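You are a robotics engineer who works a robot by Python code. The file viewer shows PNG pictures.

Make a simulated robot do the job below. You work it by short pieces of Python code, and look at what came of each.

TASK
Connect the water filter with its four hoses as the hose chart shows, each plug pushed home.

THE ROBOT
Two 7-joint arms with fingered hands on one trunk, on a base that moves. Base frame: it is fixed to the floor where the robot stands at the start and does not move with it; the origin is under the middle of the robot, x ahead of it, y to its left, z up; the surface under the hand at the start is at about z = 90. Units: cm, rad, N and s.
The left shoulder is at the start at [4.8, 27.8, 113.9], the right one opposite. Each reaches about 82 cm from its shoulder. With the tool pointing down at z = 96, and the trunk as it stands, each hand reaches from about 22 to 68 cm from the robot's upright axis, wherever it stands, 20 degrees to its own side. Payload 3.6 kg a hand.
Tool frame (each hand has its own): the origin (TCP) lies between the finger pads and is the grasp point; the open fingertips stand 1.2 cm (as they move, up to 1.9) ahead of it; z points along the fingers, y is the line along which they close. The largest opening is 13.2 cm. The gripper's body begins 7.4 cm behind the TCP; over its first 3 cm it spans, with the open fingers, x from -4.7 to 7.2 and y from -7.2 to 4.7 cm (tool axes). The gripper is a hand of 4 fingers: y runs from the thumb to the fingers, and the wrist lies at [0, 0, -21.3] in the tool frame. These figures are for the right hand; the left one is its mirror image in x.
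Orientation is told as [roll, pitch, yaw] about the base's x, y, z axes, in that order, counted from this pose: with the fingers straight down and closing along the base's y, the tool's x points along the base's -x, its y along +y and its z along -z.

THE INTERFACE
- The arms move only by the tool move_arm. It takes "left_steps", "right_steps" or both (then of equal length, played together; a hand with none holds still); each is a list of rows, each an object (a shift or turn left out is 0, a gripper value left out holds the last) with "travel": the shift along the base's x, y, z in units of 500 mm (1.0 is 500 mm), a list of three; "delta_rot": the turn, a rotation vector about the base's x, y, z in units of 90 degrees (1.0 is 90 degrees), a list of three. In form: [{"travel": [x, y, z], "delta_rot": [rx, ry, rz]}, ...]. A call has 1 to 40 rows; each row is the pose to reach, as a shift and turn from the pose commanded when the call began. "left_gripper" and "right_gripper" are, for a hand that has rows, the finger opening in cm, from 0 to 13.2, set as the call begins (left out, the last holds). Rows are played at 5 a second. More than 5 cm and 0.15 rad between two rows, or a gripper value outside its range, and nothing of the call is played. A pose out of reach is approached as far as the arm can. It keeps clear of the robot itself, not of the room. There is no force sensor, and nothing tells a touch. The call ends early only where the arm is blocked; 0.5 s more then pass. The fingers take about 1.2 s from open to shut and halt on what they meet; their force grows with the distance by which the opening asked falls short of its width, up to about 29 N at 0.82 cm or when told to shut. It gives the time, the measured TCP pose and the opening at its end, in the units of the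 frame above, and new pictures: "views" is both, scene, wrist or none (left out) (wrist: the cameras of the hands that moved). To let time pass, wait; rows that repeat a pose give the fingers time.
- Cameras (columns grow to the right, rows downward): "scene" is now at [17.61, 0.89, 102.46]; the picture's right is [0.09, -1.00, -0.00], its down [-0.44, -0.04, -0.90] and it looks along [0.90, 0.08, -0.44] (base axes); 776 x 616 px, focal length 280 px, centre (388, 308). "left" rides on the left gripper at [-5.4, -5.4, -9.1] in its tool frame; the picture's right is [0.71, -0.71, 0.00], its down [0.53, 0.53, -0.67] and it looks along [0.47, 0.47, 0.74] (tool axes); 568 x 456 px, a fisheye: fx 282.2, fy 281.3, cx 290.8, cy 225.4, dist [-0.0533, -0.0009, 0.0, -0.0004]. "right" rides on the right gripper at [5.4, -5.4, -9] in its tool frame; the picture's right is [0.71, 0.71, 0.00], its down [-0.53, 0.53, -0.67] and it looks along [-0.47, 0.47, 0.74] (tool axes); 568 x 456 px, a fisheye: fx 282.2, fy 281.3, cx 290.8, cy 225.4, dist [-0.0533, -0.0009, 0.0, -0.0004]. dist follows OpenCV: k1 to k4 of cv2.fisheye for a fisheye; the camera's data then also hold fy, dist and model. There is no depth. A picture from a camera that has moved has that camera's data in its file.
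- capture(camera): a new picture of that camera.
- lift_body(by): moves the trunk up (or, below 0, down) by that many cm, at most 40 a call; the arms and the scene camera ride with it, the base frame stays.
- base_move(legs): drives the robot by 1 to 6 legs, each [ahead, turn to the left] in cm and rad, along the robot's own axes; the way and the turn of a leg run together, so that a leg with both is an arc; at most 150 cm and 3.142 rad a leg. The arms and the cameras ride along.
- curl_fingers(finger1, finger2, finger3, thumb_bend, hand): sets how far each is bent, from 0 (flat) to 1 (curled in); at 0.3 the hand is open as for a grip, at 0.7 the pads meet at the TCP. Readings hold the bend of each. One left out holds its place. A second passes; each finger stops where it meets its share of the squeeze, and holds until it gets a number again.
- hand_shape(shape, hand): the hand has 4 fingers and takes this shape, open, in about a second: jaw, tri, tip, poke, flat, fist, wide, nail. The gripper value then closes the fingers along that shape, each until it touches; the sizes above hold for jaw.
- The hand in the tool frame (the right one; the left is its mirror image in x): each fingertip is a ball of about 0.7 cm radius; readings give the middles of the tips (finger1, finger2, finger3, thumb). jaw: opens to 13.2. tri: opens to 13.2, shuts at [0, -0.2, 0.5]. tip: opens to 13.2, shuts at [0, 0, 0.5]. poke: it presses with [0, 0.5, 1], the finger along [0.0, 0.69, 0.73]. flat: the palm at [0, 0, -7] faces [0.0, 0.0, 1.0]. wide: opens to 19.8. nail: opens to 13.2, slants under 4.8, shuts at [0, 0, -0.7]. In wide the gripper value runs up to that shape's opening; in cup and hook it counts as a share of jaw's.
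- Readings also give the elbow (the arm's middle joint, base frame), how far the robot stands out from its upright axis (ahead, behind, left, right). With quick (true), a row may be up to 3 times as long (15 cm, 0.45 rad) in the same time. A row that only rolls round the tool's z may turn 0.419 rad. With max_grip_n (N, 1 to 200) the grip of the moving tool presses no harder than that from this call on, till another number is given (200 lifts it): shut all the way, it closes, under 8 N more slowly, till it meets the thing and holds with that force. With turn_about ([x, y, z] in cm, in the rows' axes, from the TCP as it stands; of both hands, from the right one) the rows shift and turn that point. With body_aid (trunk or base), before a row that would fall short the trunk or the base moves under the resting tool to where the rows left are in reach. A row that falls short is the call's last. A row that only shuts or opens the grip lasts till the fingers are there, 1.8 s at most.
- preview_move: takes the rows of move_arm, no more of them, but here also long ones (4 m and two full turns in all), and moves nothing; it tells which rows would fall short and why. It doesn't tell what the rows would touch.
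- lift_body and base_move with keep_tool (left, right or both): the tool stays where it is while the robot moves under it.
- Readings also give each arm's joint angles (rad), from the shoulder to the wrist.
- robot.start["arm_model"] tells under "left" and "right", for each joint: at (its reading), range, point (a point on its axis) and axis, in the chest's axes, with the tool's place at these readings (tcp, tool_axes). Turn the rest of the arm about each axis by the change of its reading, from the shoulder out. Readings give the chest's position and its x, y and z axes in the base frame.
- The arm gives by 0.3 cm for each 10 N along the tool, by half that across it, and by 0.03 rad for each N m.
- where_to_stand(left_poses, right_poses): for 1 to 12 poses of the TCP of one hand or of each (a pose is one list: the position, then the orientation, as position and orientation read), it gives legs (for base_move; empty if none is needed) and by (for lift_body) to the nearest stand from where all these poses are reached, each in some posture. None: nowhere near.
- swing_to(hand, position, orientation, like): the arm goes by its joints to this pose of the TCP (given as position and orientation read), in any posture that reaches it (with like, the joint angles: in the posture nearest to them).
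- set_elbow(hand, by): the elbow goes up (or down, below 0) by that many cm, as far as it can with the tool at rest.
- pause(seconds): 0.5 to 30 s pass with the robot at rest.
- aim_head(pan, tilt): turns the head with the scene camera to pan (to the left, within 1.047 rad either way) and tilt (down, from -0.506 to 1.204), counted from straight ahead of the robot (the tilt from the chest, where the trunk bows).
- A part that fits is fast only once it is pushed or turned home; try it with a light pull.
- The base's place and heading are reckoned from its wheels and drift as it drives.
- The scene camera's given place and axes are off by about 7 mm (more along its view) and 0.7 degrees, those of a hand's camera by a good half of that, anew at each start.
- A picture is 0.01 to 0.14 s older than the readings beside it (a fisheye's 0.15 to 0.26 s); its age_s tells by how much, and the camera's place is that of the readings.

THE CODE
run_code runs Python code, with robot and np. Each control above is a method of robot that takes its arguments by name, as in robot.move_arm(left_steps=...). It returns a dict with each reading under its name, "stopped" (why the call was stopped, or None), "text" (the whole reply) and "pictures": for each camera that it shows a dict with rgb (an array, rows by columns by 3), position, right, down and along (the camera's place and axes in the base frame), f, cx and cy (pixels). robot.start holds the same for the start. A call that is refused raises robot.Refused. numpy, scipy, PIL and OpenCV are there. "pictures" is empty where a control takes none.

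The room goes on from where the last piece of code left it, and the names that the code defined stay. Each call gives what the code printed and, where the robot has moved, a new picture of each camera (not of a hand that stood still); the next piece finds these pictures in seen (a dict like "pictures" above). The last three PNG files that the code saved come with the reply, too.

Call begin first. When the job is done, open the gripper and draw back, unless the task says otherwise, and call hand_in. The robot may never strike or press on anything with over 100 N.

Request:
begin()

```text
The code runs in /workdir/runs/start0.
clock: 0.0
left_position: [43.04, 22.4, 102.44]
left_orientation: [0.0, 0.0, 0.0]
left_opening: 13.17
left_shape: jaw
left_bend: [0.3, 0.3, 0.3, 0.3]
left_fingertips: [[-7.24, 0.04, 0.49], [-0.02, 7.28, 0.57], [7.32, 0.04, 0.49], [-0.08, -7.4, 0.56]]
left_joint angles: [1.408, 1.042, -0.934, 1.897, -1.421, 1.819, -0.396]
left_elbow: [29.52, 47.19, 116.71]
right_position: [45.02, -17.48, 111.64]
right_orientation: [0.0, 0.001, -0.001]
right_opening: 13.18
right_shape: jaw
right_bend: [0.3, 0.3, 0.3, 0.3]
right_fingertips: [[7.23, -0.02, 0.42], [-0.03, 7.23, 0.52], [-7.21, -0.02, 0.41], [-0.07, -7.35, 0.52]]
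right_joint angles: [1.78, 0.948, -1.138, 1.639, -1.229, 1.822, 2.712]
right_elbow: [30.97, -41.7, 124.84]
trunk travel left (down, up): [-40.0, 27.6]
robot x, y, heading: [0.19, -0.23, -0.002]
stands out: [53.0, 25.1, 53.7, 48.1]
chest position: [0.79, 0.04, 112.32]
chest axes: [[0.9992, 0.0, -0.039], [0.0, 1.0, 0.0], [0.039, 0.0, 0.9992]]
head pan, tilt: [0.089, 0.452]
at 0 s; pictures: scene, right, left
```

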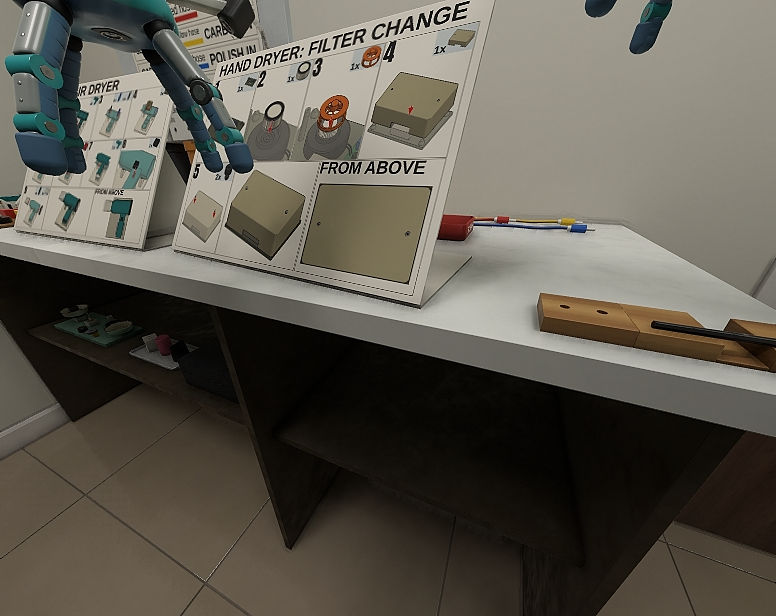

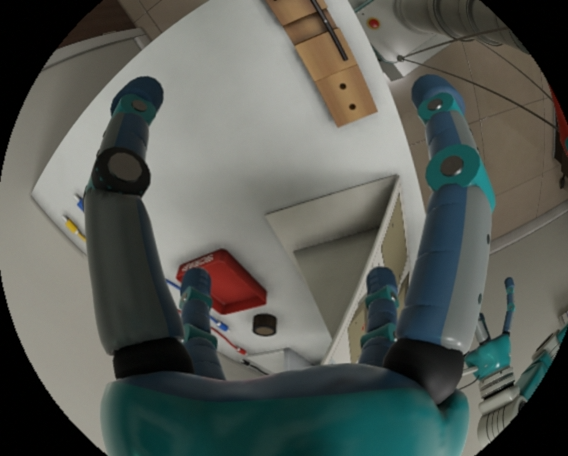

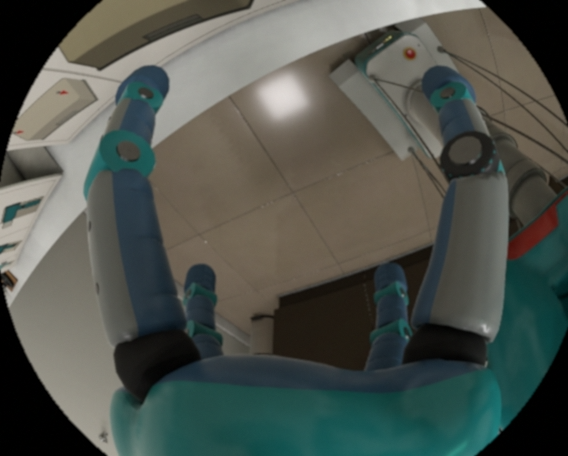

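```python
print(robot.start.keys())
print(robot.start["arm_model"])
r=robot.lift_body(by=27)
print(r['text'])
r=robot.aim_head(pan=0.2,tilt=0.45)
print(r['text'])
print({k:v for k,v in r['pictures']['scene'].items() if k!='rgb'})
```

```text
dict_keys(['stopped', 'text', 'clock', 'left_position', 'left_orientation', 'left_opening', 'left_shape', 'left_bend', 'left_fingertips', 'left_joint angles', 'left_elbow', 'right_position', 'right_orientation', 'right_opening', 'right_shape', 'right_bend', 'right_fingertips', 'right_joint angles', 'right_elbow', 'trunk travel left (down, up)', 'robot x, y, heading', 'stands out', 'chest position', 'chest axes', 'head pan, tilt', 'pictures', 'arm_model'])
{'left': {'at': [1.40848, 1.04161, -0.9334, 1.89787, -1.4214, 1.81776, -0.39584], 'range': [[-1.15192, 2.96706], [-0.40143, 2.56563], [-2.56563, 2.56563], [0.03491, 2.51327], [-2.86234, 2.86234], [-2.00713, 2.00713], [-3.00197, 3.00197]], 'point': [[1.88, 21.46, 0.15], [3.87, 27.76, 1.76], [10.68, 34.13, 2.57], [28.41, 46.91, 5.34], [34.37, 39.88, 8.25], [41.5, 22.36, 13.32], [41.72, 22.36, 7.83]], 'axis': [[0.0003, -0.9553, -0.2955], [0.1606, -0.2916, 0.9429], [-0.7276, -0.6805, -0.0865], [0.2678, -0.1656, -0.9491], [-0.3644, 0.8946, -0.2589], [0.9219, 0.3859, 0.0359], [-0.0389, 0.0001, 0.9992]], 'slides': [False, False, False, False, False, False, False], 'tcp': [42.33, 22.36, -7.95], 'tool_axes': [[-0.9992, -0.0004, -0.0389], [-0.0004, 1.0, -0.0001], [0.0389, -0.0001, -0.9992]]}, 'right': {'at': [1.78093, 0.94806, -1.13813, 1.63886, -1.22801, 1.8216, 2.71172], 'range': [[-1.15192, 2.96706], [-0.40143, 2.56563], [-2.56563, 2.56563], [0.03491, 2.51327], [-2.86234, 2.86234], [-2.00713, 2.00713], [-3.00197, 3.00197]], 'point': [[1.88, -21.46, 0.15], [3.85, -27.54, 2.47], [11.14, -32.48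, 5.63], [29.47, -41.54, 13.85], [35.46, -34.79, 17.32], [43.18, -17.55, 22.49], [43.39, -17.55, 17.0]], 'axis': [[-0.0003, -0.9553, 0.2955], [0.2094, -0.289, -0.9341], [0.7794, -0.5275, 0.338], [-0.4377, -0.0726, 0.8962], [0.3941, 0.8804, 0.2639], [-0.9082, 0.417, -0.0348], [0.0385, 0.0004, -0.9993]], 'slides': [False, False, False, False, False, False, False], 'tcp': [44.0, -17.54, 1.22], 'tool_axes': [[-0.9993, 0.0004, -0.0385], [0.0004, 1.0, 0.0005], [0.0385, 0.0004, -0.9993]]}}
clock: 3.9
left_position: [42.91, 22.38, 129.46]
left_orientation: [0.0, 0.0, 0.0]
left_opening: 13.17
left_shape: jaw
left_bend: [0.3, 0.3, 0.3, 0.3]
left_fingertips: [[-7.24, 0.04, 0.49], [-0.02, 7.28, 0.57], [7.32, 0.04, 0.49], [-0.08, -7.4, 0.56]]
left_joint angles: [1.354, 1.0, -0.901, 1.857, -1.449, 1.852, -0.417]
left_elbow: [29.1, 46.74, 142.55]
right_position: [45.07, -17.49, 138.5]
right_orientation: [0.0, 0.003, -0.001]
right_opening: 13.18
right_shape: jaw
right_bend: [0.3, 0.3, 0.3, 0.3]
right_fingertips: [[7.23, -0.02, 0.42], [-0.03, 7.23, 0.52], [-7.21, -0.02, 0.41], [-0.07, -7.35, 0.52]]
right_joint angles: [1.749, 0.922, -1.148, 1.595, -1.236, 1.824, 2.683]
right_elbow: [30.55, -41.17, 152.09]
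trunk travel left (down, up): [-67.0, 0.6]
robot x, y, heading: [0.19, -0.23, -0.002]
stands out: [53.1, 25.1, 53.4, 47.7]
chest position: [0.0, -0.0, 139.13]
chest axes: [[1.0, 0.0, -0.0006], [0.0, 1.0, -0.0001], [0.0006, 0.0001, 1.0]]
head pan, tilt: [0.089, 0.452]
clock: 4.9
left_position: [42.9, 22.36, 129.49]
left_orientation: [0.0, 0.0, 0.0]
left_opening: 13.17
left_shape: jaw
left_bend: [0.3, 0.3, 0.3, 0.3]
left_fingertips: [[-7.24, 0.04, 0.49], [-0.02, 7.28, 0.57], [7.32, 0.04, 0.49], [-0.08, -7.4, 0.56]]
left_joint angles: [1.354, 1.0, -0.901, 1.857, -1.449, 1.852, -0.417]
left_elbow: [29.1, 46.74, 142.55]
right_position: [44.98, -17.54, 138.39]
right_orientation: [0.0, 0.001, -0.001]
right_opening: 13.18
right_shape: jaw
right_bend: [0.3, 0.3, 0.3, 0.3]
right_fingertips: [[7.23, -0.02, 0.42], [-0.03, 7.23, 0.52], [-7.21, -0.02, 0.41], [-0.07, -7.35, 0.52]]
right_joint angles: [1.751, 0.923, -1.147, 1.597, -1.236, 1.824, 2.683]
right_elbow: [30.02, -41.32, 151.95]
trunk travel left (down, up): [-67.0, 0.6]
robot x, y, heading: [0.19, -0.23, -0.002]
stands out: [53.1, 25.1, 53.4, 47.7]
chest position: [-0.01, -0.01, 139.14]
chest axes: [[1.0, 0.0, -0.0005], [0.0, 1.0, 0.0], [0.0005, 0.0, 1.0]]
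head pan, tilt: [0.201, 0.452]
{'position': array([ 17.35,   1.98, 129.47]), 'right': array([ 1.987e-01, -9.801e-01, -2.000e-04]), 'down': array([-0.4282, -0.0866, -0.8995]), 'along': array([ 0.8816,  0.1788, -0.4369]), 'f': 279.5, 'cx': 388.0, 'cy': 308.0, 'age_s': 0.036}
at 5 s; pictures: scene, right, left
```

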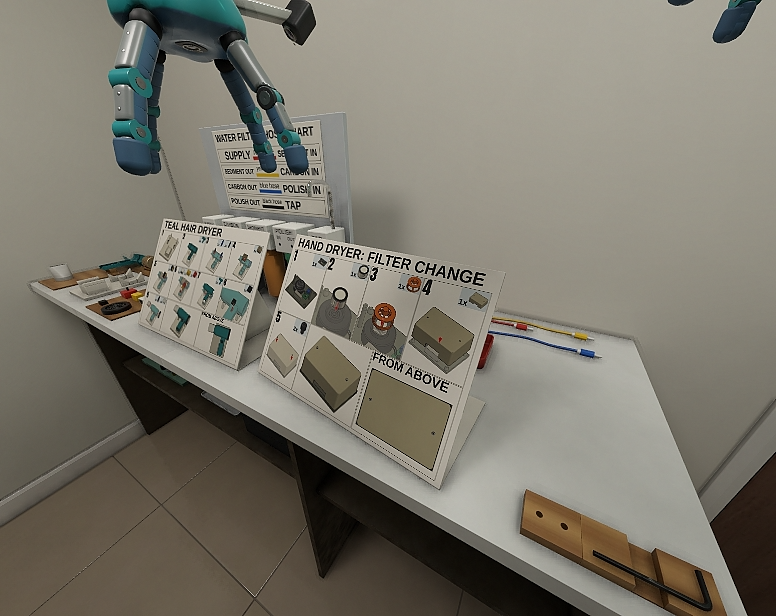

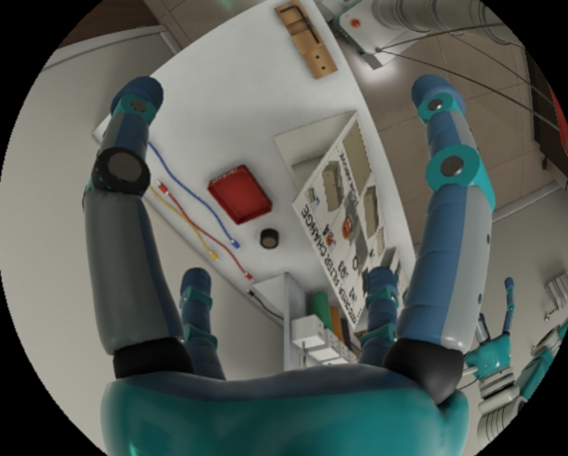

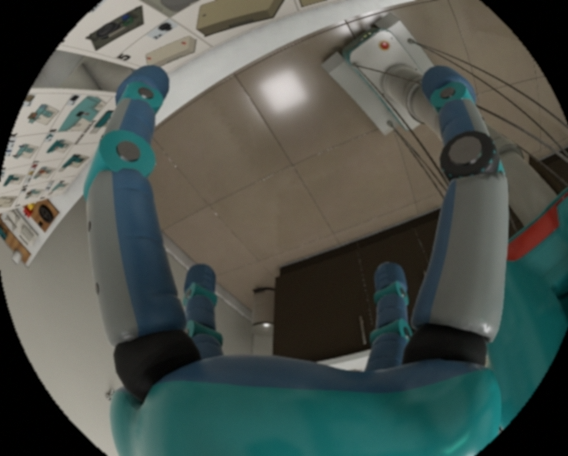

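```python
import cv2, time
from PIL import Image
from scipy.spatial.transform import Rotation as Rot
np.set_printoptions(precision=2,suppress=True)
def ray(p,u,v):
    if 'dist' in p and p.get('dist') is not None:
        K=np.array([[p['f'],0,p['cx']],[0,p.get('fy',p['f']),p['cy']],[0,0,1.]])
        x=(u-p['cx'])/p['f']; y=(v-p['cy'])/p.get('fy',p['f'])
        td=np.hypot(x,y); k=p['dist']; t=td
        for _ in range(20):
            f=t*(1+k[0]*t**2+k[1]*t**4+k[2]*t**6+k[3]*t**8)-td
            df=1+3*k[0]*t**2+5*k[1]*t**4+7*k[2]*t**6+9*k[3]*t**8
            t-=f/df
        s=np.sin(t)/td if td>1e-9 else 1
        d=x*s*np.array(p['right'])+y*s*np.array(p['down'])+np.cos(t)*np.array(p['along'])
    else:
        d=(u-p['cx'])/p['f']*np.array(p['right'])+(v-p['cy'])/p['f']*np.array(p['down'])+np.array(p['along'])
    return np.array(p['position'],float),d/np.linalg.norm(d)
def onz(p,u,v,z=90):
    o,d=ray(p,u,v); return o+d*(z-o[2])/d[2]
def proj(p,X):
    d=np.array(X,float)-np.array(p['position']); x,y,z=d@np.array(p['right']),d@np.array(p['down']),d@np.array(p['along'])
    if p.get('dist') is not None:
        r=np.hypot(x,y); t=np.arctan2(r,z); k=p['dist']; td=t*(1+k[0]*t**2+k[1]*t**4+k[2]*t**6+k[3]*t**8)
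        return np.array([p['cx']+p['f']*td*x/r,p['cy']+p.get('fy',p['f'])*td*y/r])
    return np.array([p['cx']+p['f']*x/z,p['cy']+p['f']*y/z])
def tri(obs):
    A=np.zeros((3,3));b=np.zeros(3);R=[]
    for p,u,v in obs:
        o,d=ray(p,u,v);M=np.eye(3)-np.outer(d,d);A+=M;b+=M@o;R.append((o,M))
    X=np.linalg.solve(A,b)
    return X,[round(float(np.linalg.norm(M@(X-o))),2) for o,M in R]
def crop(p,box,s=4,name='crop.png',grid=True):
    im=p['rgb'] if isinstance(p,dict) else p
    x0,y0,x1,y1=box
    c=cv2.resize(np.ascontiguousarray(im[y0:y1,x0:x1]),None,fx=s,fy=s,interpolation=cv2.INTER_CUBIC)
    if grid:
        st=10 if s>=5 else 20
        for x in range((x0+st-1)//st*st,x1,st):
            X=int((x-x0+.5)*s);cv2.line(c,(X,0),(X,8),(255,255,0),1);cv2.putText(c,str(x),(X-12,20),0,0.38,(255,255,0),1)
        for y in range((y0+st-1)//st*st,y1,st):
            Y=int((y-y0+.5)*s);cv2.line(c,(0,Y),(8,Y),(255,255,0),1);cv2.putText(c,str(y),(10,Y+4),0,0.38,(255,255,0),1)
    Image.fromarray(c).save(name)
s=seen['scene']
for n,uv in dict(fl=(30,283),f1=(300,422),f2=(560,595),br=(638,337),r1=(740,540),b1l=(259,373),b1r=(441,490),b1back=(485,401),b2l=(139,324),b2r=(237,370),blue=(590,354),yel=(582,337),red=(520,326)).items():
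    print(n,onz(s,*uv))
print({k:v for k,v in seen['right'].items() if k!='rgb'})
crop(s,(180,100,380,300),5)
```

```text
fl [ 91.08 161.76  90.  ]
f1 [49.   24.18 90.  ]
f2 [ 33.72 -12.91  90.  ]
br [ 92.87 -50.62  90.  ]
r1 [ 43.24 -35.61  90.  ]
b1l [59.53 39.31 90.  ]
b1r [42.07 -0.47 90.  ]
b1back [60.67 -8.21 90.  ]
b2l [72.33 86.62 90.  ]
b2r [59.48 44.72 90.  ]
blue [ 81.76 -34.7   90.  ]
yel [ 89.92 -36.01  90.  ]
red [ 92.94 -21.12  90.  ]
{'position': array([ 39.6 , -22.98, 147.58]), 'right': array([-0.71,  0.71,  0.  ]), 'down': array([0.53, 0.53, 0.67]), 'along': array([ 0.47,  0.47, -0.75]), 'f': 282.2, 'cx': 290.8, 'cy': 225.4, 'fy': 281.3, 'dist': array([-0.05, -0.  ,  0.  , -0.  ]), 'model': 'fisheye', 'age_s': 0.167}
at 5 s; pictures: crop.png
```

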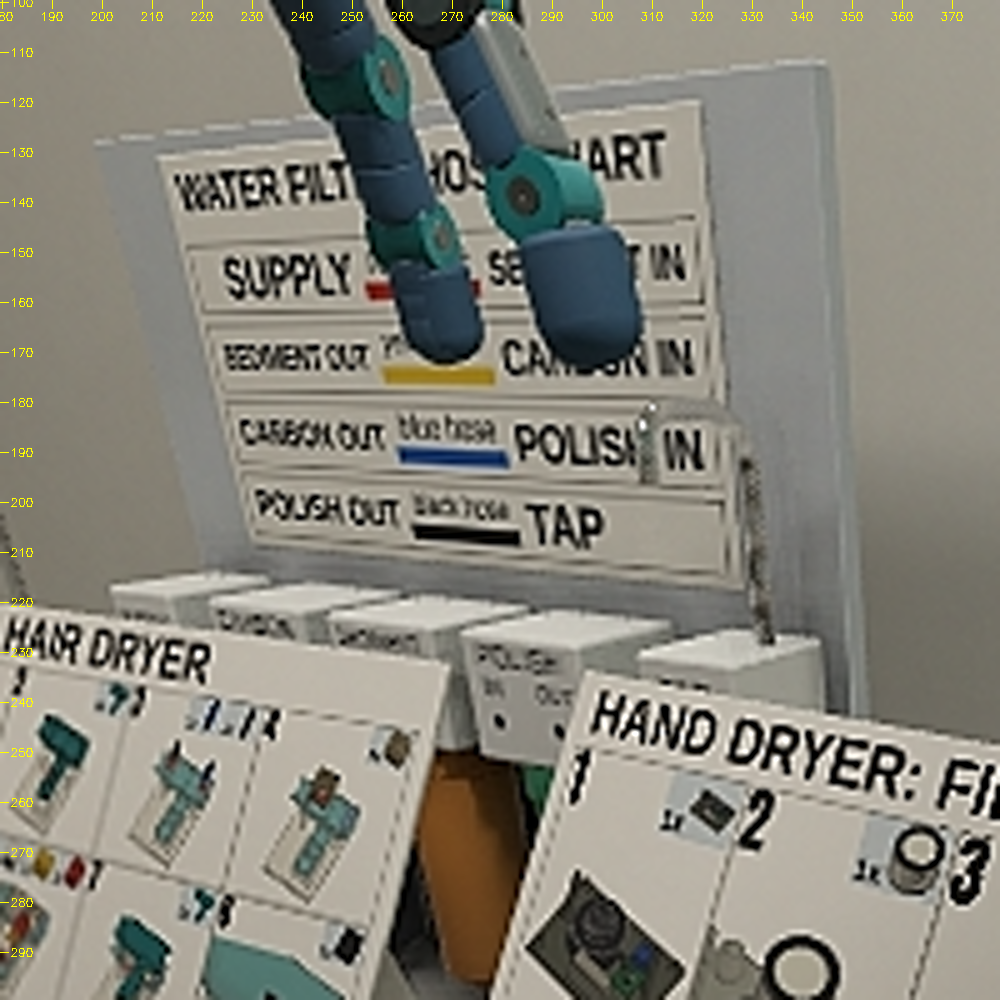

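```python
def rows(d,rv=(0,0,0),step=4.0,rstep=0.13,n=None):
    d=np.array(d,float);rv=np.array(rv,float)
    if n is None: n=max(1,int(np.ceil(np.linalg.norm(d)/step)),int(np.ceil(np.linalg.norm(rv)/rstep)))
    return [{'travel':list(map(float,d*(i+1)/n/50)),'delta_rot':list(map(float,rv*(i+1)/n/(np.pi/2)))} for i in range(n)]
r=robot.move_arm(left_steps=rows([-5,8,20],n=6),right_steps=rows([-5,-8,11],n=6))
print(r['text'])
P={}
for i,(pan,tilt) in enumerate([(0.6,0.35),(-0.3,0.6),(0.25,0.3)]):
    r=robot.aim_head(pan=pan,tilt=tilt); P[i]=r['pictures']['scene']
    Image.fromarray(P[i]['rgb']).save(f'h{i}.png')
crop(P[2],(200,140,420,360),5,'h2.png')
```

```text
clock: 7.3
left_position: [37.81, 30.2, 149.68]
left_orientation: [0.0, 0.0, 0.0]
left_opening: 13.17
left_shape: jaw
left_bend: [0.3, 0.3, 0.3, 0.3]
left_fingertips: [[-7.24, 0.04, 0.49], [-0.02, 7.28, 0.57], [7.32, 0.04, 0.49], [-0.08, -7.4, 0.56]]
left_joint angles: [2.077, 1.339, -1.354, 1.663, -0.963, 1.958, -0.686]
left_elbow: [19.59, 48.92, 158.99]
right_position: [40.03, -25.56, 149.82]
right_orientation: [0.0, 0.001, -0.001]
right_opening: 13.18
right_shape: jaw
right_bend: [0.3, 0.3, 0.3, 0.3]
right_fingertips: [[7.23, -0.02, 0.42], [-0.03, 7.23, 0.52], [-7.21, -0.02, 0.41], [-0.07, -7.35, 0.52]]
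right_joint angles: [2.175, 1.201, -1.492, 1.581, -0.927, 1.874, 2.473]
right_elbow: [21.35, -45.58, 160.97]
left joints allow a turn about the tool's z of: [2.269, -4.014]
right joints allow a turn about the tool's z of: [0.524, -5.585]
trunk travel left (down, up): [-67.0, 0.6]
robot x, y, heading: [0.19, -0.23, -0.002]
stands out: [48.0, 25.2, 56.0, 52.6]
chest position: [0.06, -0.03, 139.22]
chest axes: [[1.0, -0.0001, -0.0004], [0.0001, 1.0, 0.0], [0.0004, 0.0, 1.0]]
head pan, tilt: [0.201, 0.452]
at 12 s; pictures: scene, right, left, h0.png, h1.png, h2.png
```

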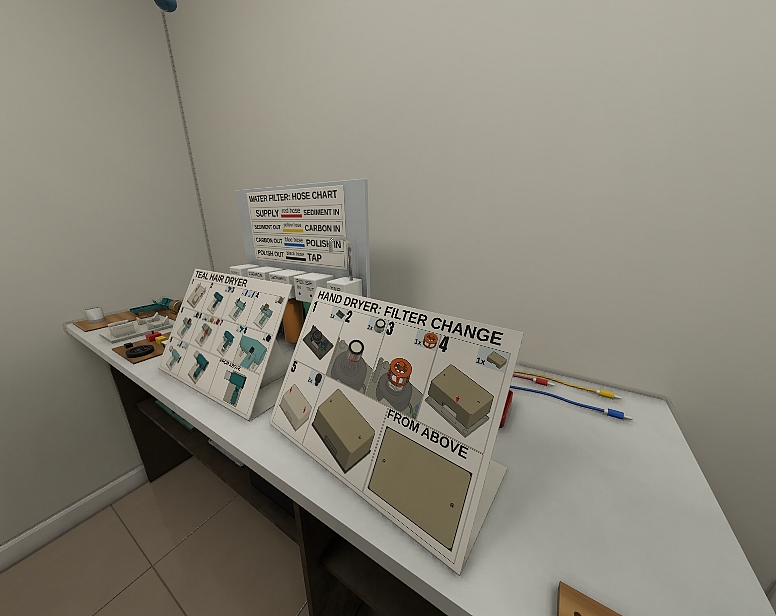

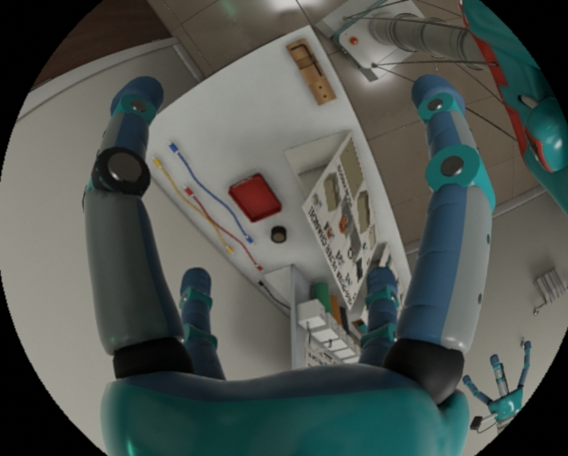

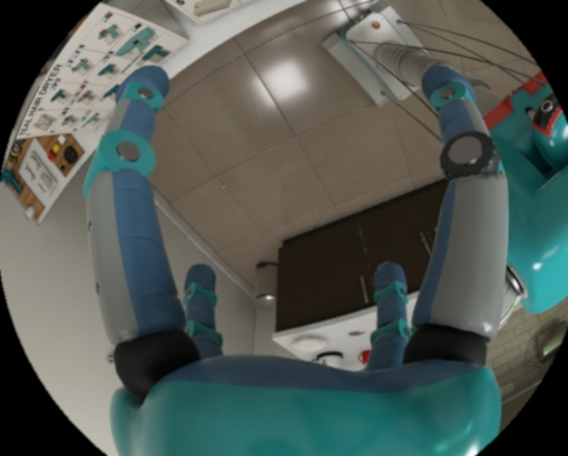

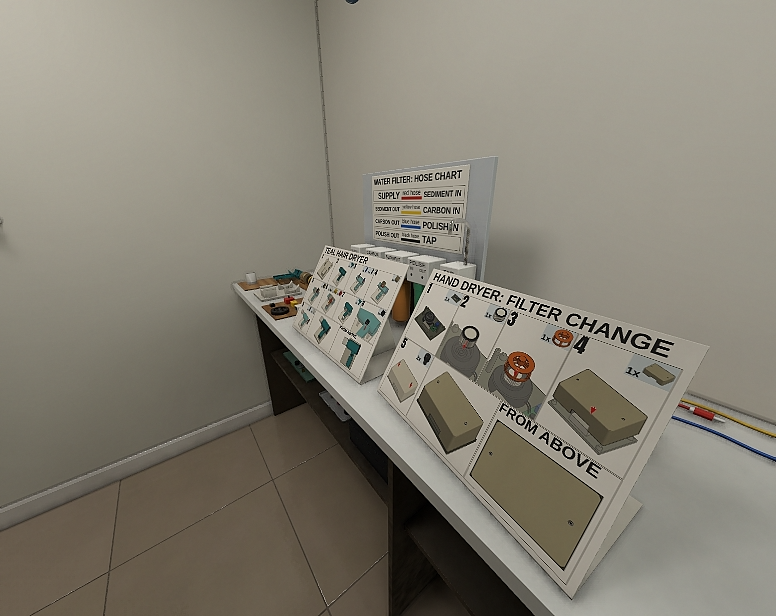

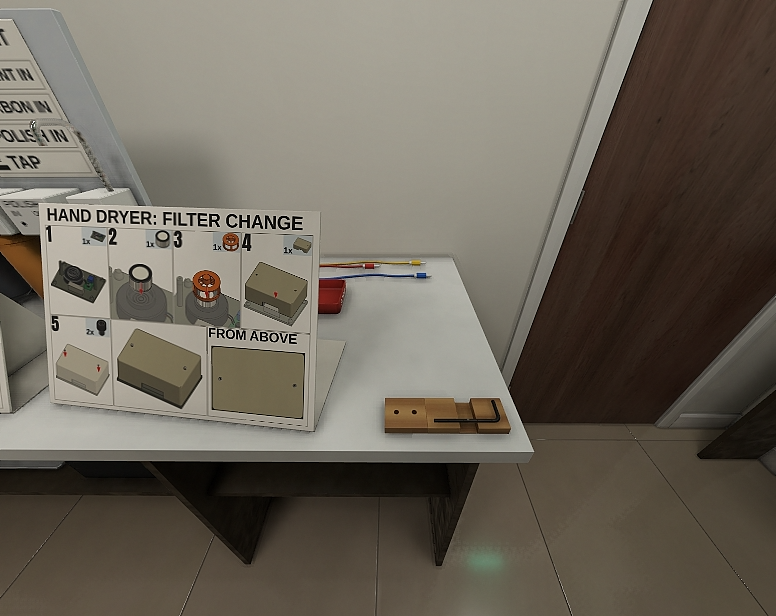

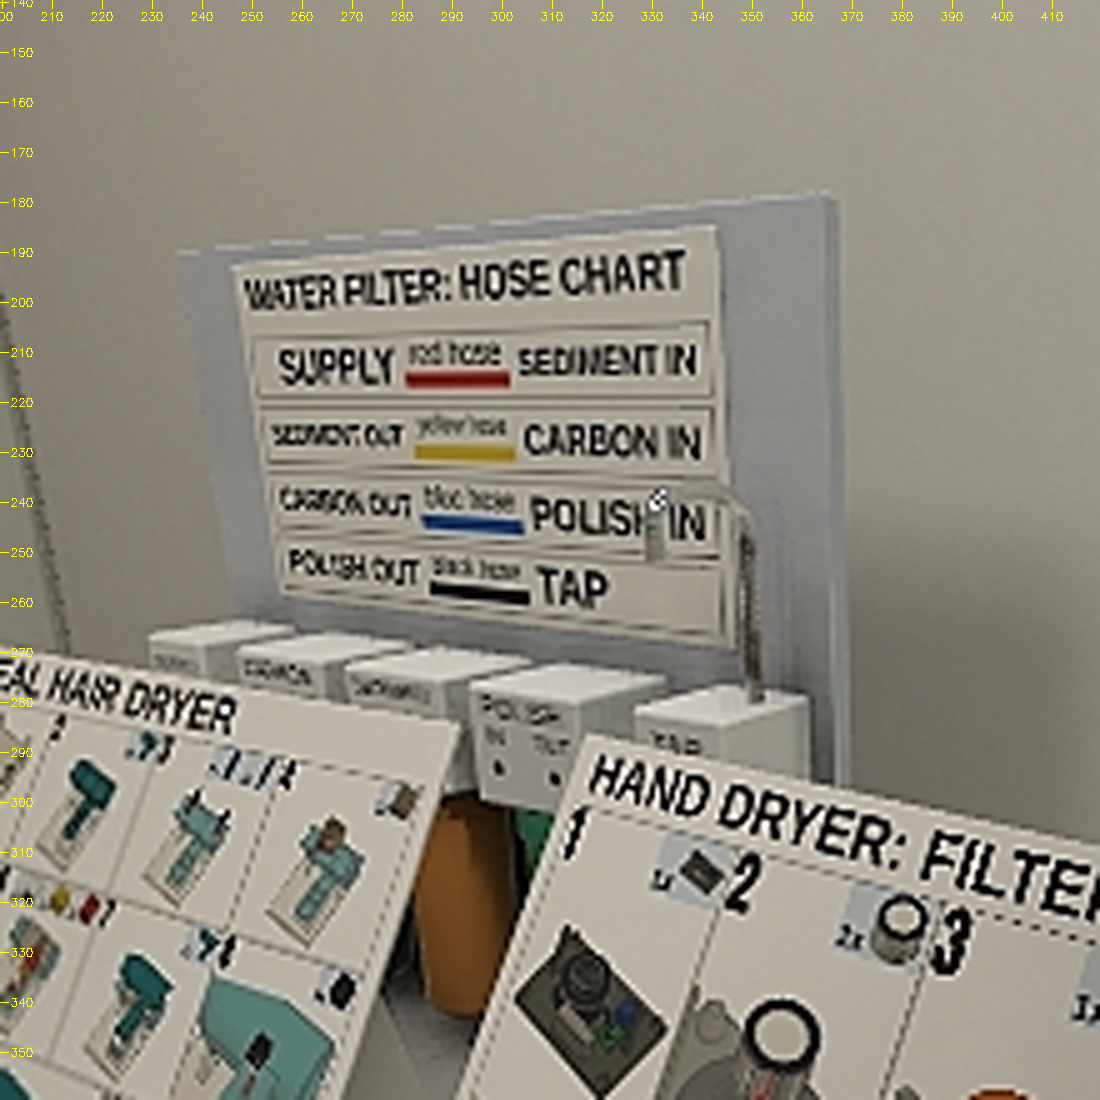

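```python
s0=robot.start['pictures']['scene']; R2=seen['right']
print('b1 top right',tri([(s0,494,-8),(s,506,272),(P[1],321,211),(R2,302,207)]))
print('b1 top right',tri([(s,506,272),(P[1],321,211),(R2,302,207)]))
print('b1 top left',tri([(s0,214,63),(s,297,234),(P[1],38,203)]))
print('b1 bot right',tri([(s0,420,308),(s,441,490),(P[1],314,431),(R2,350,131)]))
print('b2 top left',tri([(s,164,219),(P[2],195,268),(P[0],325,245)]))
print('panel top right',tri([(s,345,112),(P[2],366,179),(R2,294,400)]))
for n,uv in dict(fr=(533,452),fl=(0,449),br=(452,257),bl=(322,257)).items(): print(n,onz(P[1],*uv))
for n,uv in dict(fl=(233,284),f=(527,600)).items(): print(n,onz(P[0],*uv))
crop(R2,(130,100,400,380),4)
```

```text
b1 top right (array([ 55.71,  -6.05, 117.69]), [0.34, 0.45, 0.52, 0.39])
b1 top right (array([ 55.97,  -6.09, 117.47]), [0.41, 0.58, 0.19])
b1 top left (array([ 71.25,  32.72, 117.9 ]), [0.37, 0.49, 0.13])
b1 bot right (array([42.65,  0.05, 90.1 ]), [0.27, 0.77, 0.57, 0.57])
b2 top left (array([ 77.77,  71.74, 119.12]), [0.23, 0.06, 0.2])
panel top right (array([ 91.23,  27.06, 141.77]), [0.15, 0.26, 0.14])
fr [ 30.37 -28.01  90.  ]
fl [52.66 42.6  90.  ]
br [ 91.85 -48.11  90.  ]
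bl [104.47  -7.29  90.  ]
fl [ 91.58 161.65  90.  ]
f [39.28  3.15 90.  ]
at 12 s; pictures: crop.png
```

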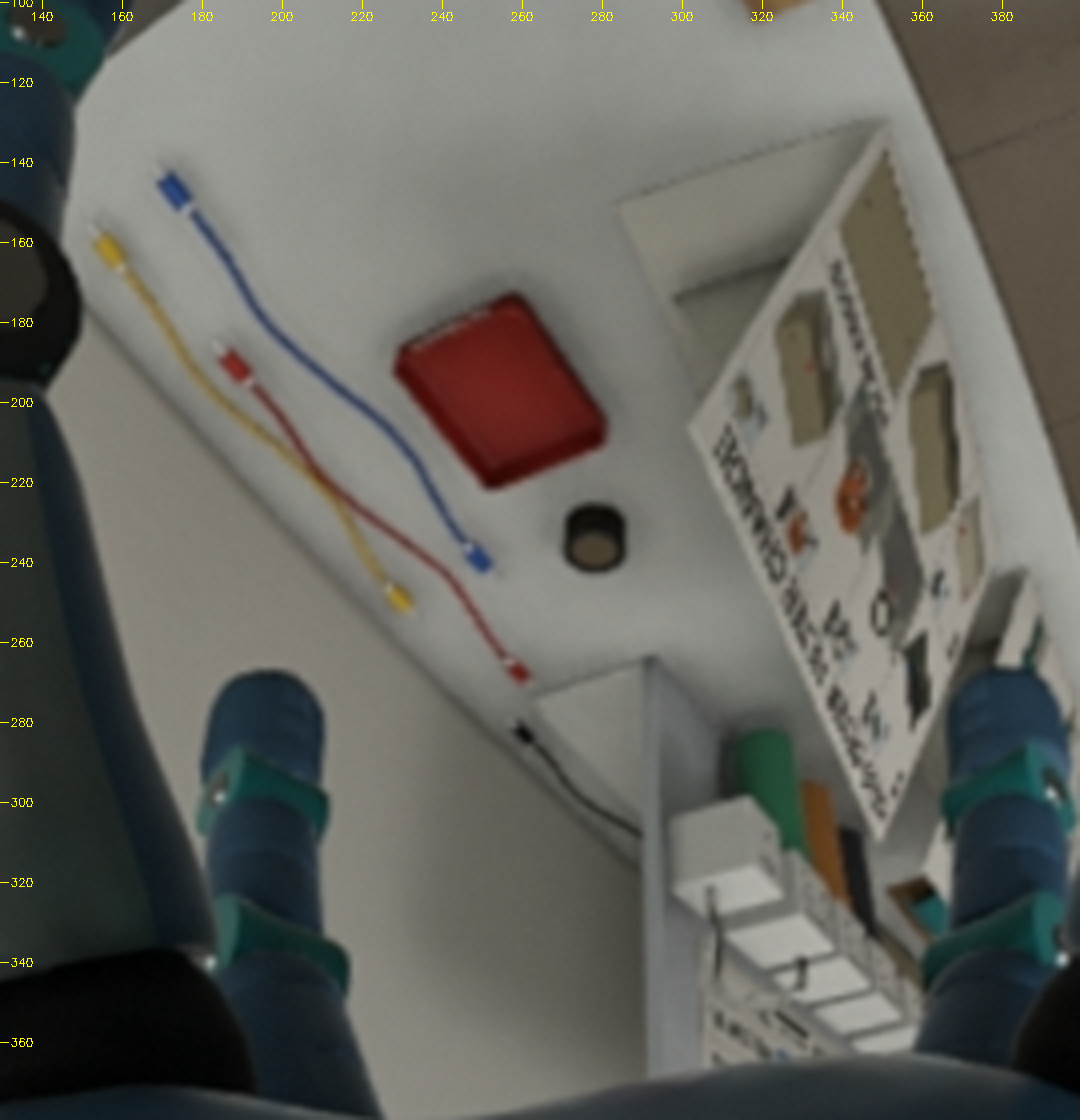

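```python
L2=seen['left']
a=cv2.resize(np.ascontiguousarray(R2['rgb'][0:130,290:500]),None,fx=4,fy=4,interpolation=cv2.INTER_CUBIC)
b=cv2.resize(np.ascontiguousarray(L2['rgb'][0:130,290:500]),None,fx=4,fy=4,interpolation=cv2.INTER_CUBIC)
Image.fromarray(np.vstack([a,b])).save('a.png')
def brief(r,h):
    print('t',r['clock'],'stop',r['stopped'],h,'pos',r[h+'_position'],'ori',r[h+'_orientation'],'open',r[h+'_opening'],r[h+'_shape'],'bend',r[h+'_bend'],'tips',r[h+'_fingertips'])
for sh in ['tri','nail','tip']:
    r=robot.hand_shape(shape=sh,hand='right');brief(r,'right')
r=robot.move_arm(right_steps=rows([0,0,0],n=6),right_gripper=3.0);brief(r,'right')
r=robot.aim_head(pan=-0.7,tilt=-0.4)
```

```text
t 12.5 stop None right pos [40.01, -25.69, 149.84] ori [0.0, 0.001, -0.001] open 13.18 tri bend [0.3, 0.3, 0.3, 0.3] tips [[7.23, -0.02, 0.42], [-0.03, 7.23, 0.52], [-7.21, -0.02, 0.41], [-0.07, -7.35, 0.52]]
t 13.4 stop None right pos [40.01, -25.69, 149.84] ori [0.0, 0.001, -0.001] open 13.19 nail bend [0.09, 0.3, 0.09, 0.27] tips [[9.19, 0.02, -0.51], [-0.03, 7.23, 0.52], [-9.19, 0.0, -0.48], [-0.07, -7.35, 0.52]]
t 14.3 stop None right pos [40.01, -25.69, 149.84] ori [0.0, 0.001, -0.001] open 13.15 tip bend [0.11, 0.3, 0.11, 0.3] tips [[9.01, -0.02, -0.43], [-0.03, 7.23, 0.52], [-9.02, 0.04, -0.41], [-0.07, -7.35, 0.52]]
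t 17.4 stop None right pos [40.01, -25.69, 149.84] ori [0.0, 0.001, -0.001] open 2.87 tip bend [0.08, 0.61, 0.08, 0.61] tips [[9.32, -0.01, -0.52], [-0.05, 2.09, 0.54], [-9.3, -0.02, -0.64], [-0.04, -2.21, 0.5]]
at 19 s; pictures: scene, right, a.png
```

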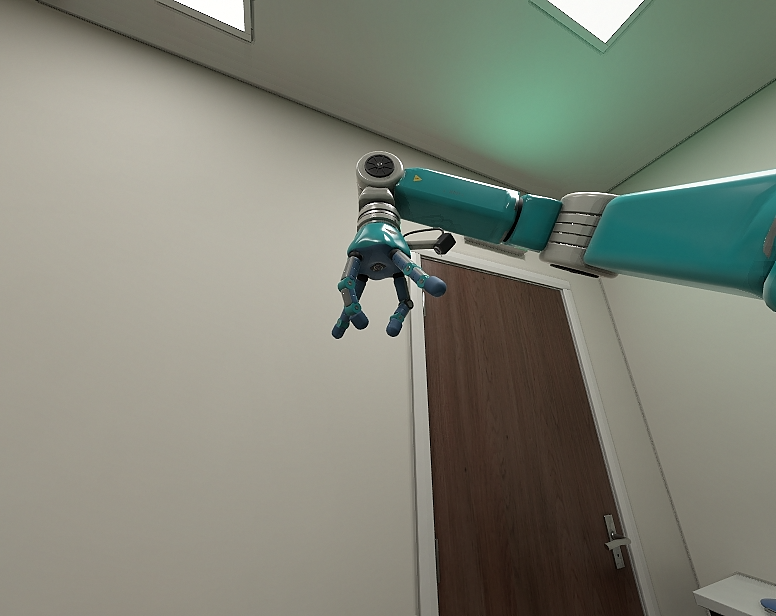

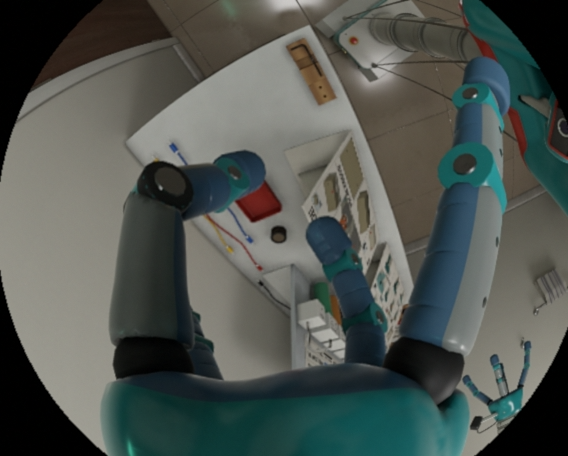

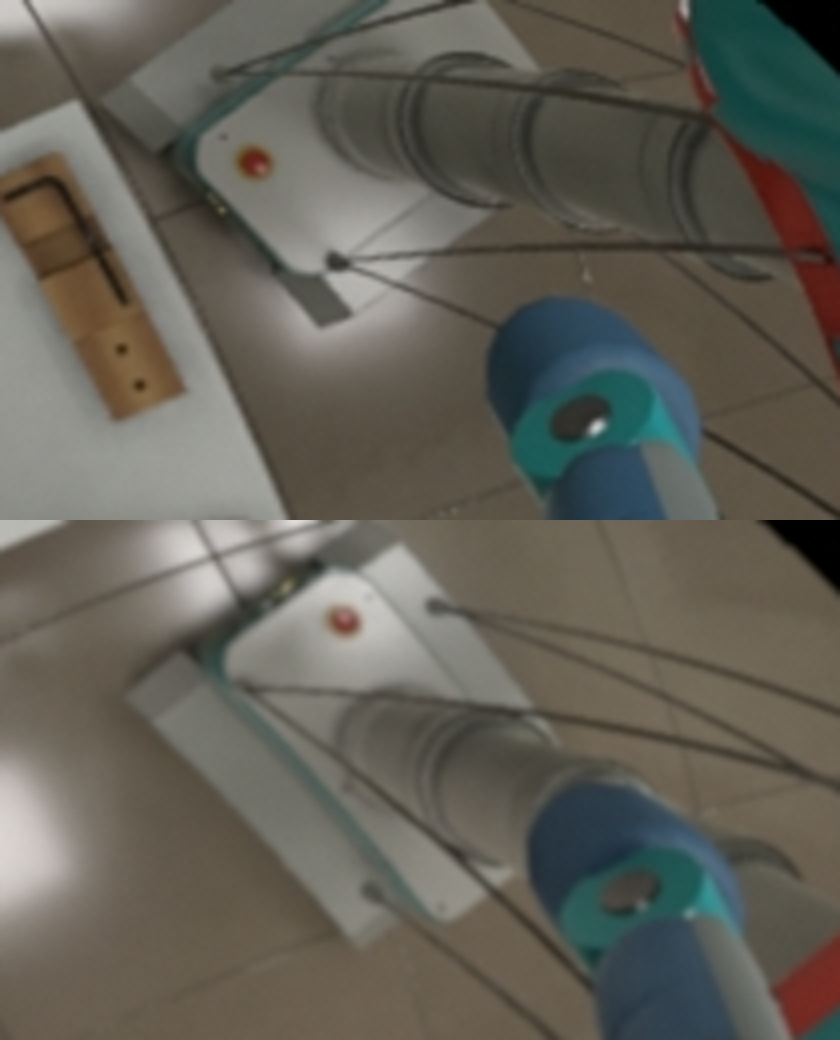

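```python
TH=-0.312
U=np.array([np.cos(TH),np.sin(TH),0]);V=np.array([-np.sin(TH),np.cos(TH),0]);Z=np.array([0,0,1.]);O=np.array([30.4,-28,0])
def uv(X): X=np.array(X,float)-O; return np.array([X@U,X@V,X[2]])
def W(u,v,z): return O+u*U+v*V+z*Z
print(uv(onz(s0,290,548,0)),uv(onz(s0,75,420,0)),uv(onz(P[1],250,565,0)),uv(onz(P[1],438,567,0)),uv(onz(P[0],273,416,0)),'robot',uv([0,0,0]))
print('base corners',onz(R2,316,26,15),onz(R2,370,82,15),onz(L2,321,43,15),onz(L2,381,107,15))
r=robot.move_arm(right_steps=rows([0,0,0],n=6),right_gripper=13.0)
r=robot.curl_fingers(finger1=1.0,finger3=1.0,hand='right');brief(r,'right')
r=robot.curl_fingers(finger1=1.0,finger3=1.0,hand='right');brief(r,'right')
r=robot.curl_fingers(finger2=0.62,thumb_bend=0.62,hand='right');brief(r,'right')
r=robot.capture(camera='scene');crop(r['pictures']['scene'],(300,180,480,360),5,'a.png')
```

```text
[ 8.23 68.29  0.  ] [  8.39 192.44   0.  ] [ 7.99 67.88  0.  ] [8.24 2.82 0.  ] [  7.19 192.39   0.  ] robot [-37.53  17.32   0.  ]
base corners [ 25.6  -22.15  15.  ] [25.61 18.81 15.  ] [26.01 21.01 15.  ] [-21.78  20.58  15.  ]
t 22.7 stop None right pos [40.01, -25.69, 149.84] ori [0.0, 0.001, -0.001] open 7.05 fingers bend [0.44, 0.31, 0.44, 0.31] tips [[4.5, 0.06, 1.42], [0.05, 7.24, 0.52], [-4.45, 0.04, 1.45], [-0.07, -7.3, 0.58]]
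t 23.8 stop None right pos [40.01, -25.69, 149.84] ori [0.0, 0.001, -0.001] open 5.74 fingers bend [0.71, 0.31, 0.71, 0.33] tips [[0.3, 0.04, 0.46], [0.05, 7.24, 0.52], [-0.41, -0.01, 0.54], [-0.07, -7.3, 0.58]]
t 25.1 stop None right pos [40.01, -25.69, 149.84] ori [0.0, 0.001, -0.001] open 0.56 fingers bend [0.71, 0.6, 0.71, 0.62] tips [[0.3, 0.04, 0.46], [-0.03, 2.3, 0.62], [-0.41, -0.01, 0.54], [0.03, -2.02, 0.44]]
at 25 s; pictures: scene, right, a.png
```

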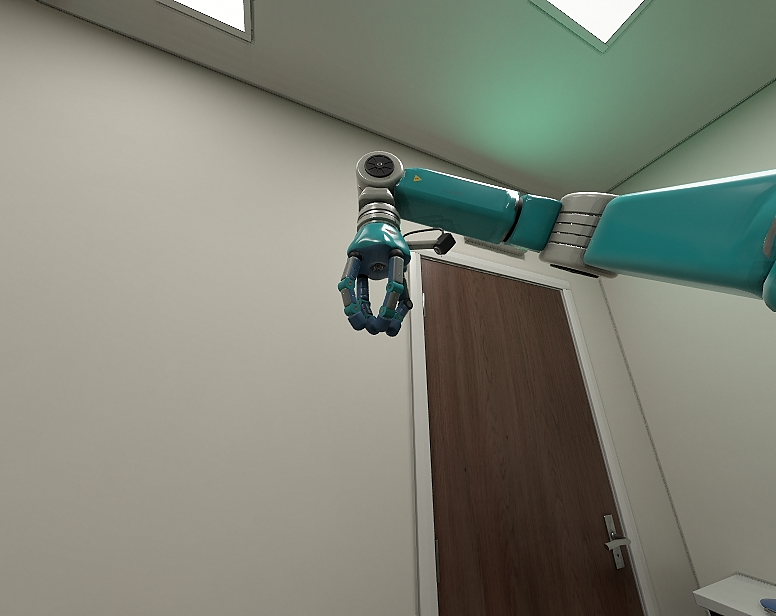

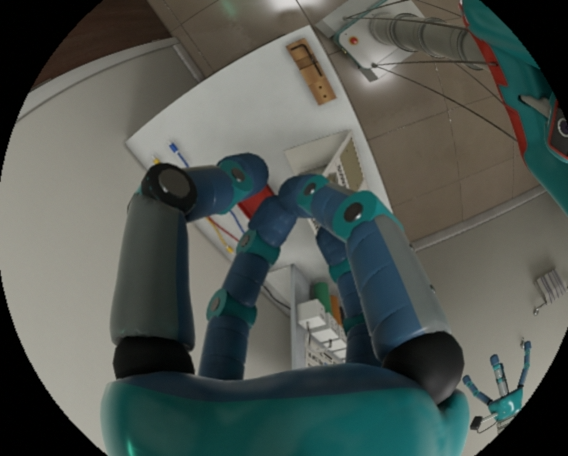

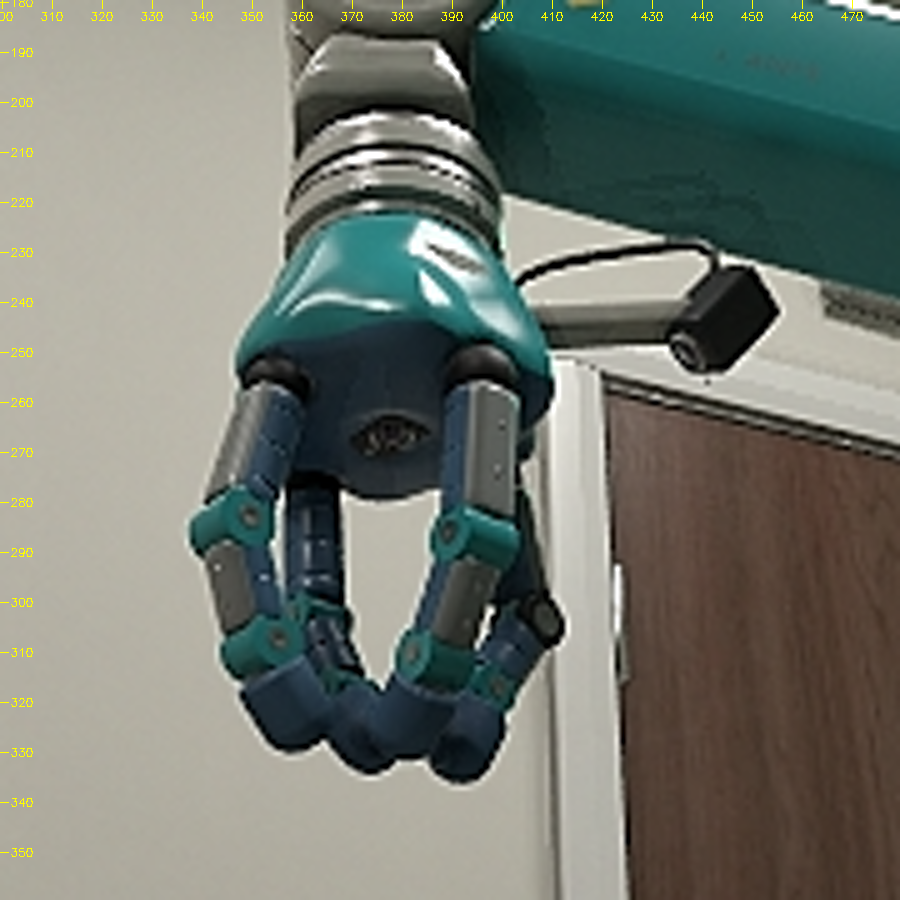

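```python
r=robot.hand_shape(shape='jaw',hand='right');brief(r,'right')
for i in range(3):
    r=robot.curl_fingers(finger3=1.0,hand='right');brief(r,'right')
r=robot.curl_fingers(finger2=0.63,thumb_bend=0.63,hand='right');brief(r,'right')
r=robot.capture(camera='scene');crop(r['pictures']['scene'],(300,180,480,360),5,'a.png')
for n,q in dict(blueR=(173,147),blueL=(249,239),yelR=(156,161),yelL=(229,249),redR=(188,191),redL=(259,267),blackR=(260,282),tape=(278,236),trayA=(228,190),trayB=(258,173),trayC=(281,208),trayD=(252,221),panelfoot=(292,264),foot2=(263,274),b1foot=(284,150),corner=(124,143)).items():
    print(n,uv(onz(R2,*q,90.7)))
```

```text
t 26.0 stop None right pos [40.01, -25.69, 149.84] ori [0.0, 0.001, -0.001] open 13.14 jaw bend [0.32, 0.31, 0.32, 0.31] tips [[6.94, -0.02, 0.73], [-0.01, 7.06, 0.63], [-6.98, 0.03, 0.63], [-0.1, -7.28, 0.58]]
t 27.3 stop None right pos [40.01, -25.69, 149.84] ori [0.0, 0.001, -0.001] open 8.8 fingers bend [0.3, 0.3, 0.64, 0.31] tips [[7.34, 0.03, 0.54], [-0.09, 7.17, 0.47], [-1.57, 0.04, 0.42], [0.01, -7.3, 0.5]]
t 28.6 stop None right pos [40.01, -25.69, 149.84] ori [0.0, 0.001, -0.001] open 8.85 fingers bend [0.3, 0.3, 0.93, 0.32] tips [[7.34, 0.03, 0.54], [-0.09, 7.17, 0.47], [1.92, 0.07, -2.67], [0.01, -7.3, 0.5]]
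t 29.5 stop None right pos [40.01, -25.69, 149.84] ori [0.0, 0.001, -0.001] open 8.85 fingers bend [0.3, 0.3, 1.0, 0.32] tips [[7.34, 0.03, 0.54], [-0.09, 7.17, 0.47], [1.74, -0.01, -3.93], [0.01, -7.3, 0.5]]
t 30.8 stop None right pos [40.01, -25.69, 149.84] ori [0.0, 0.001, -0.001] open 6.03 fingers bend [0.3, 0.59, 1.0, 0.63] tips [[7.34, 0.03, 0.54], [-0.02, 2.3, 0.86], [1.74, -0.01, -3.93], [-0.01, -1.89, 0.62]]
blueR [48.43 11.32 90.7 ]
blueL [48.07 52.01 90.7 ]
yelR [56.27 11.84 90.7 ]
yelL [57.39 52.97 90.7 ]
redR [54.13 25.8  90.7 ]
redL [52.92 66.35 90.7 ]
blackR [57.69 74.73 90.7 ]
tape [38.51 55.28 90.7 ]
trayA [42.65 31.78 90.7 ]
trayB [31.65 31.03 90.7 ]
trayC [31.9  45.19 90.7 ]
trayD [42.73 45.57 90.7 ]
panelfoot [40.95 70.41 90.7 ]
foot2 [53.81 70.73 90.7 ]
b1foot [21.73 28.   90.7 ]
corner [61.63  0.73 90.7 ]
at 31 s; pictures: scene, right, a.png
```

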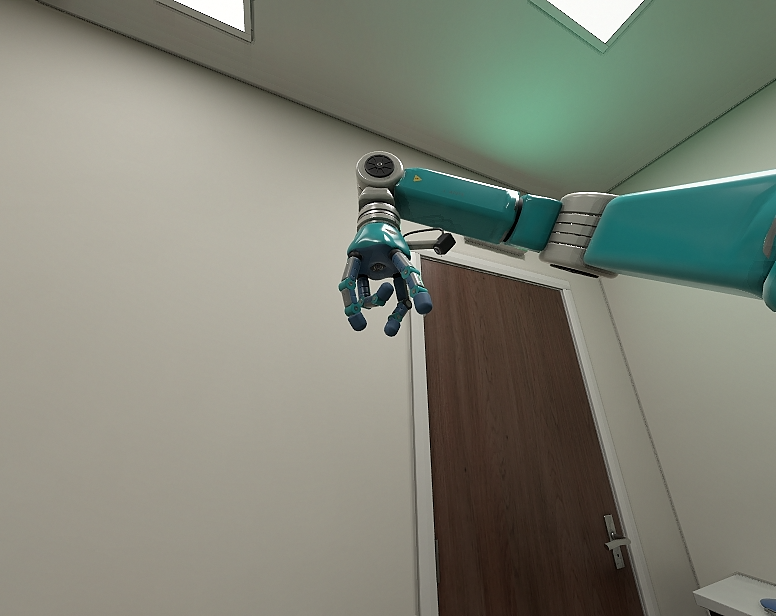

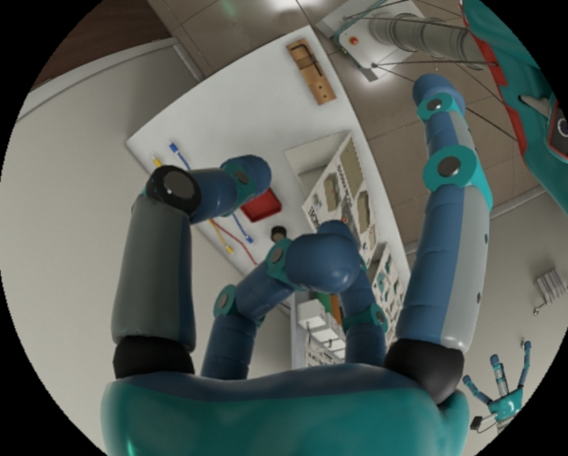

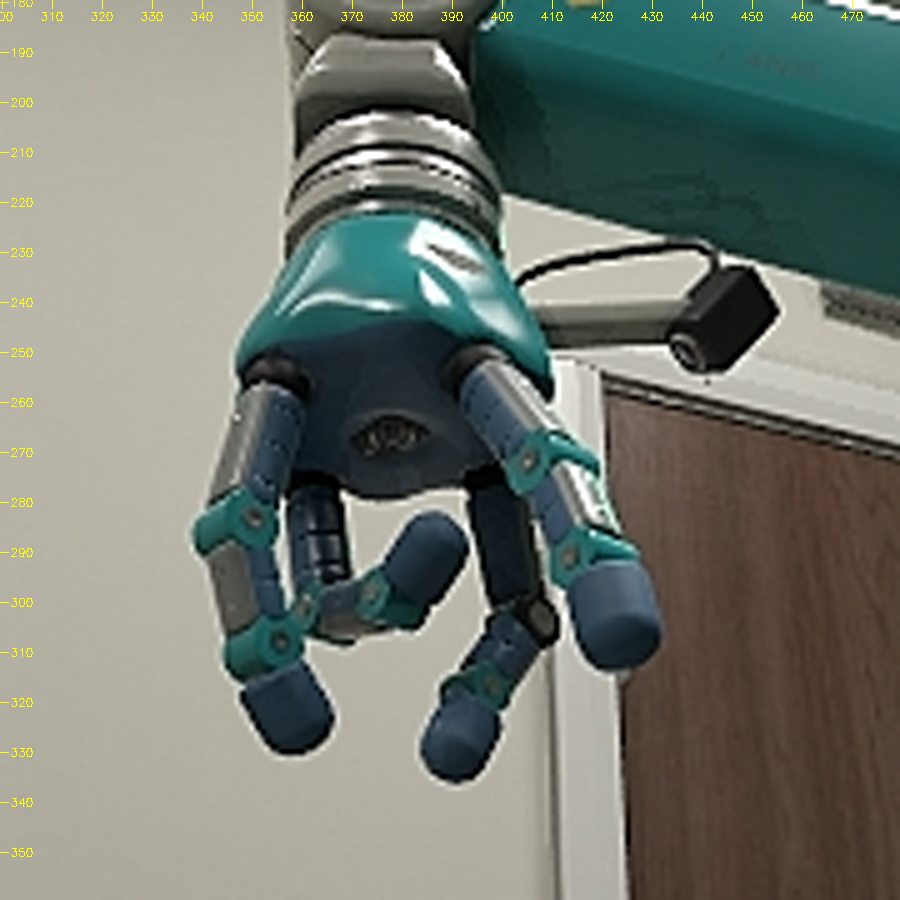

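```python
r=robot.hand_shape(shape='tip',hand='right');r=robot.hand_shape(shape='tip',hand='right');brief(r,'right')
last=r
def base(r): 
    x,y,h=r['robot x, y, heading']; q=uv([x,y,0]); return q[0],q[1],h-TH
print(base(r))
# turn along the table, drive, turn back
r=robot.base_move(legs=[[0,TH+np.pi/2-0.1]])
print(r['stopped'],base(r),r['stands out'])
r=robot.aim_head(pan=0,tilt=0.6)
```

```text
t 32.6 stop None right pos [40.01, -25.69, 149.84] ori [0.0, 0.001, -0.001] open 13.09 tip bend [0.04, 0.3, 0.05, 0.31] tips [[9.68, -0.02, -1.01], [-0.05, 7.19, 0.66], [-9.62, 0.06, -0.95], [0.01, -7.32, 0.54]]
(np.float64(-37.27586193803926), np.float64(17.15596446651239), 0.31)
None (np.float64(-32.882944176486276), np.float64(17.511595652198213), 1.447) [50.5, 25.9, 56.0, 52.4]
at 38 s; pictures: scene, right, left
```

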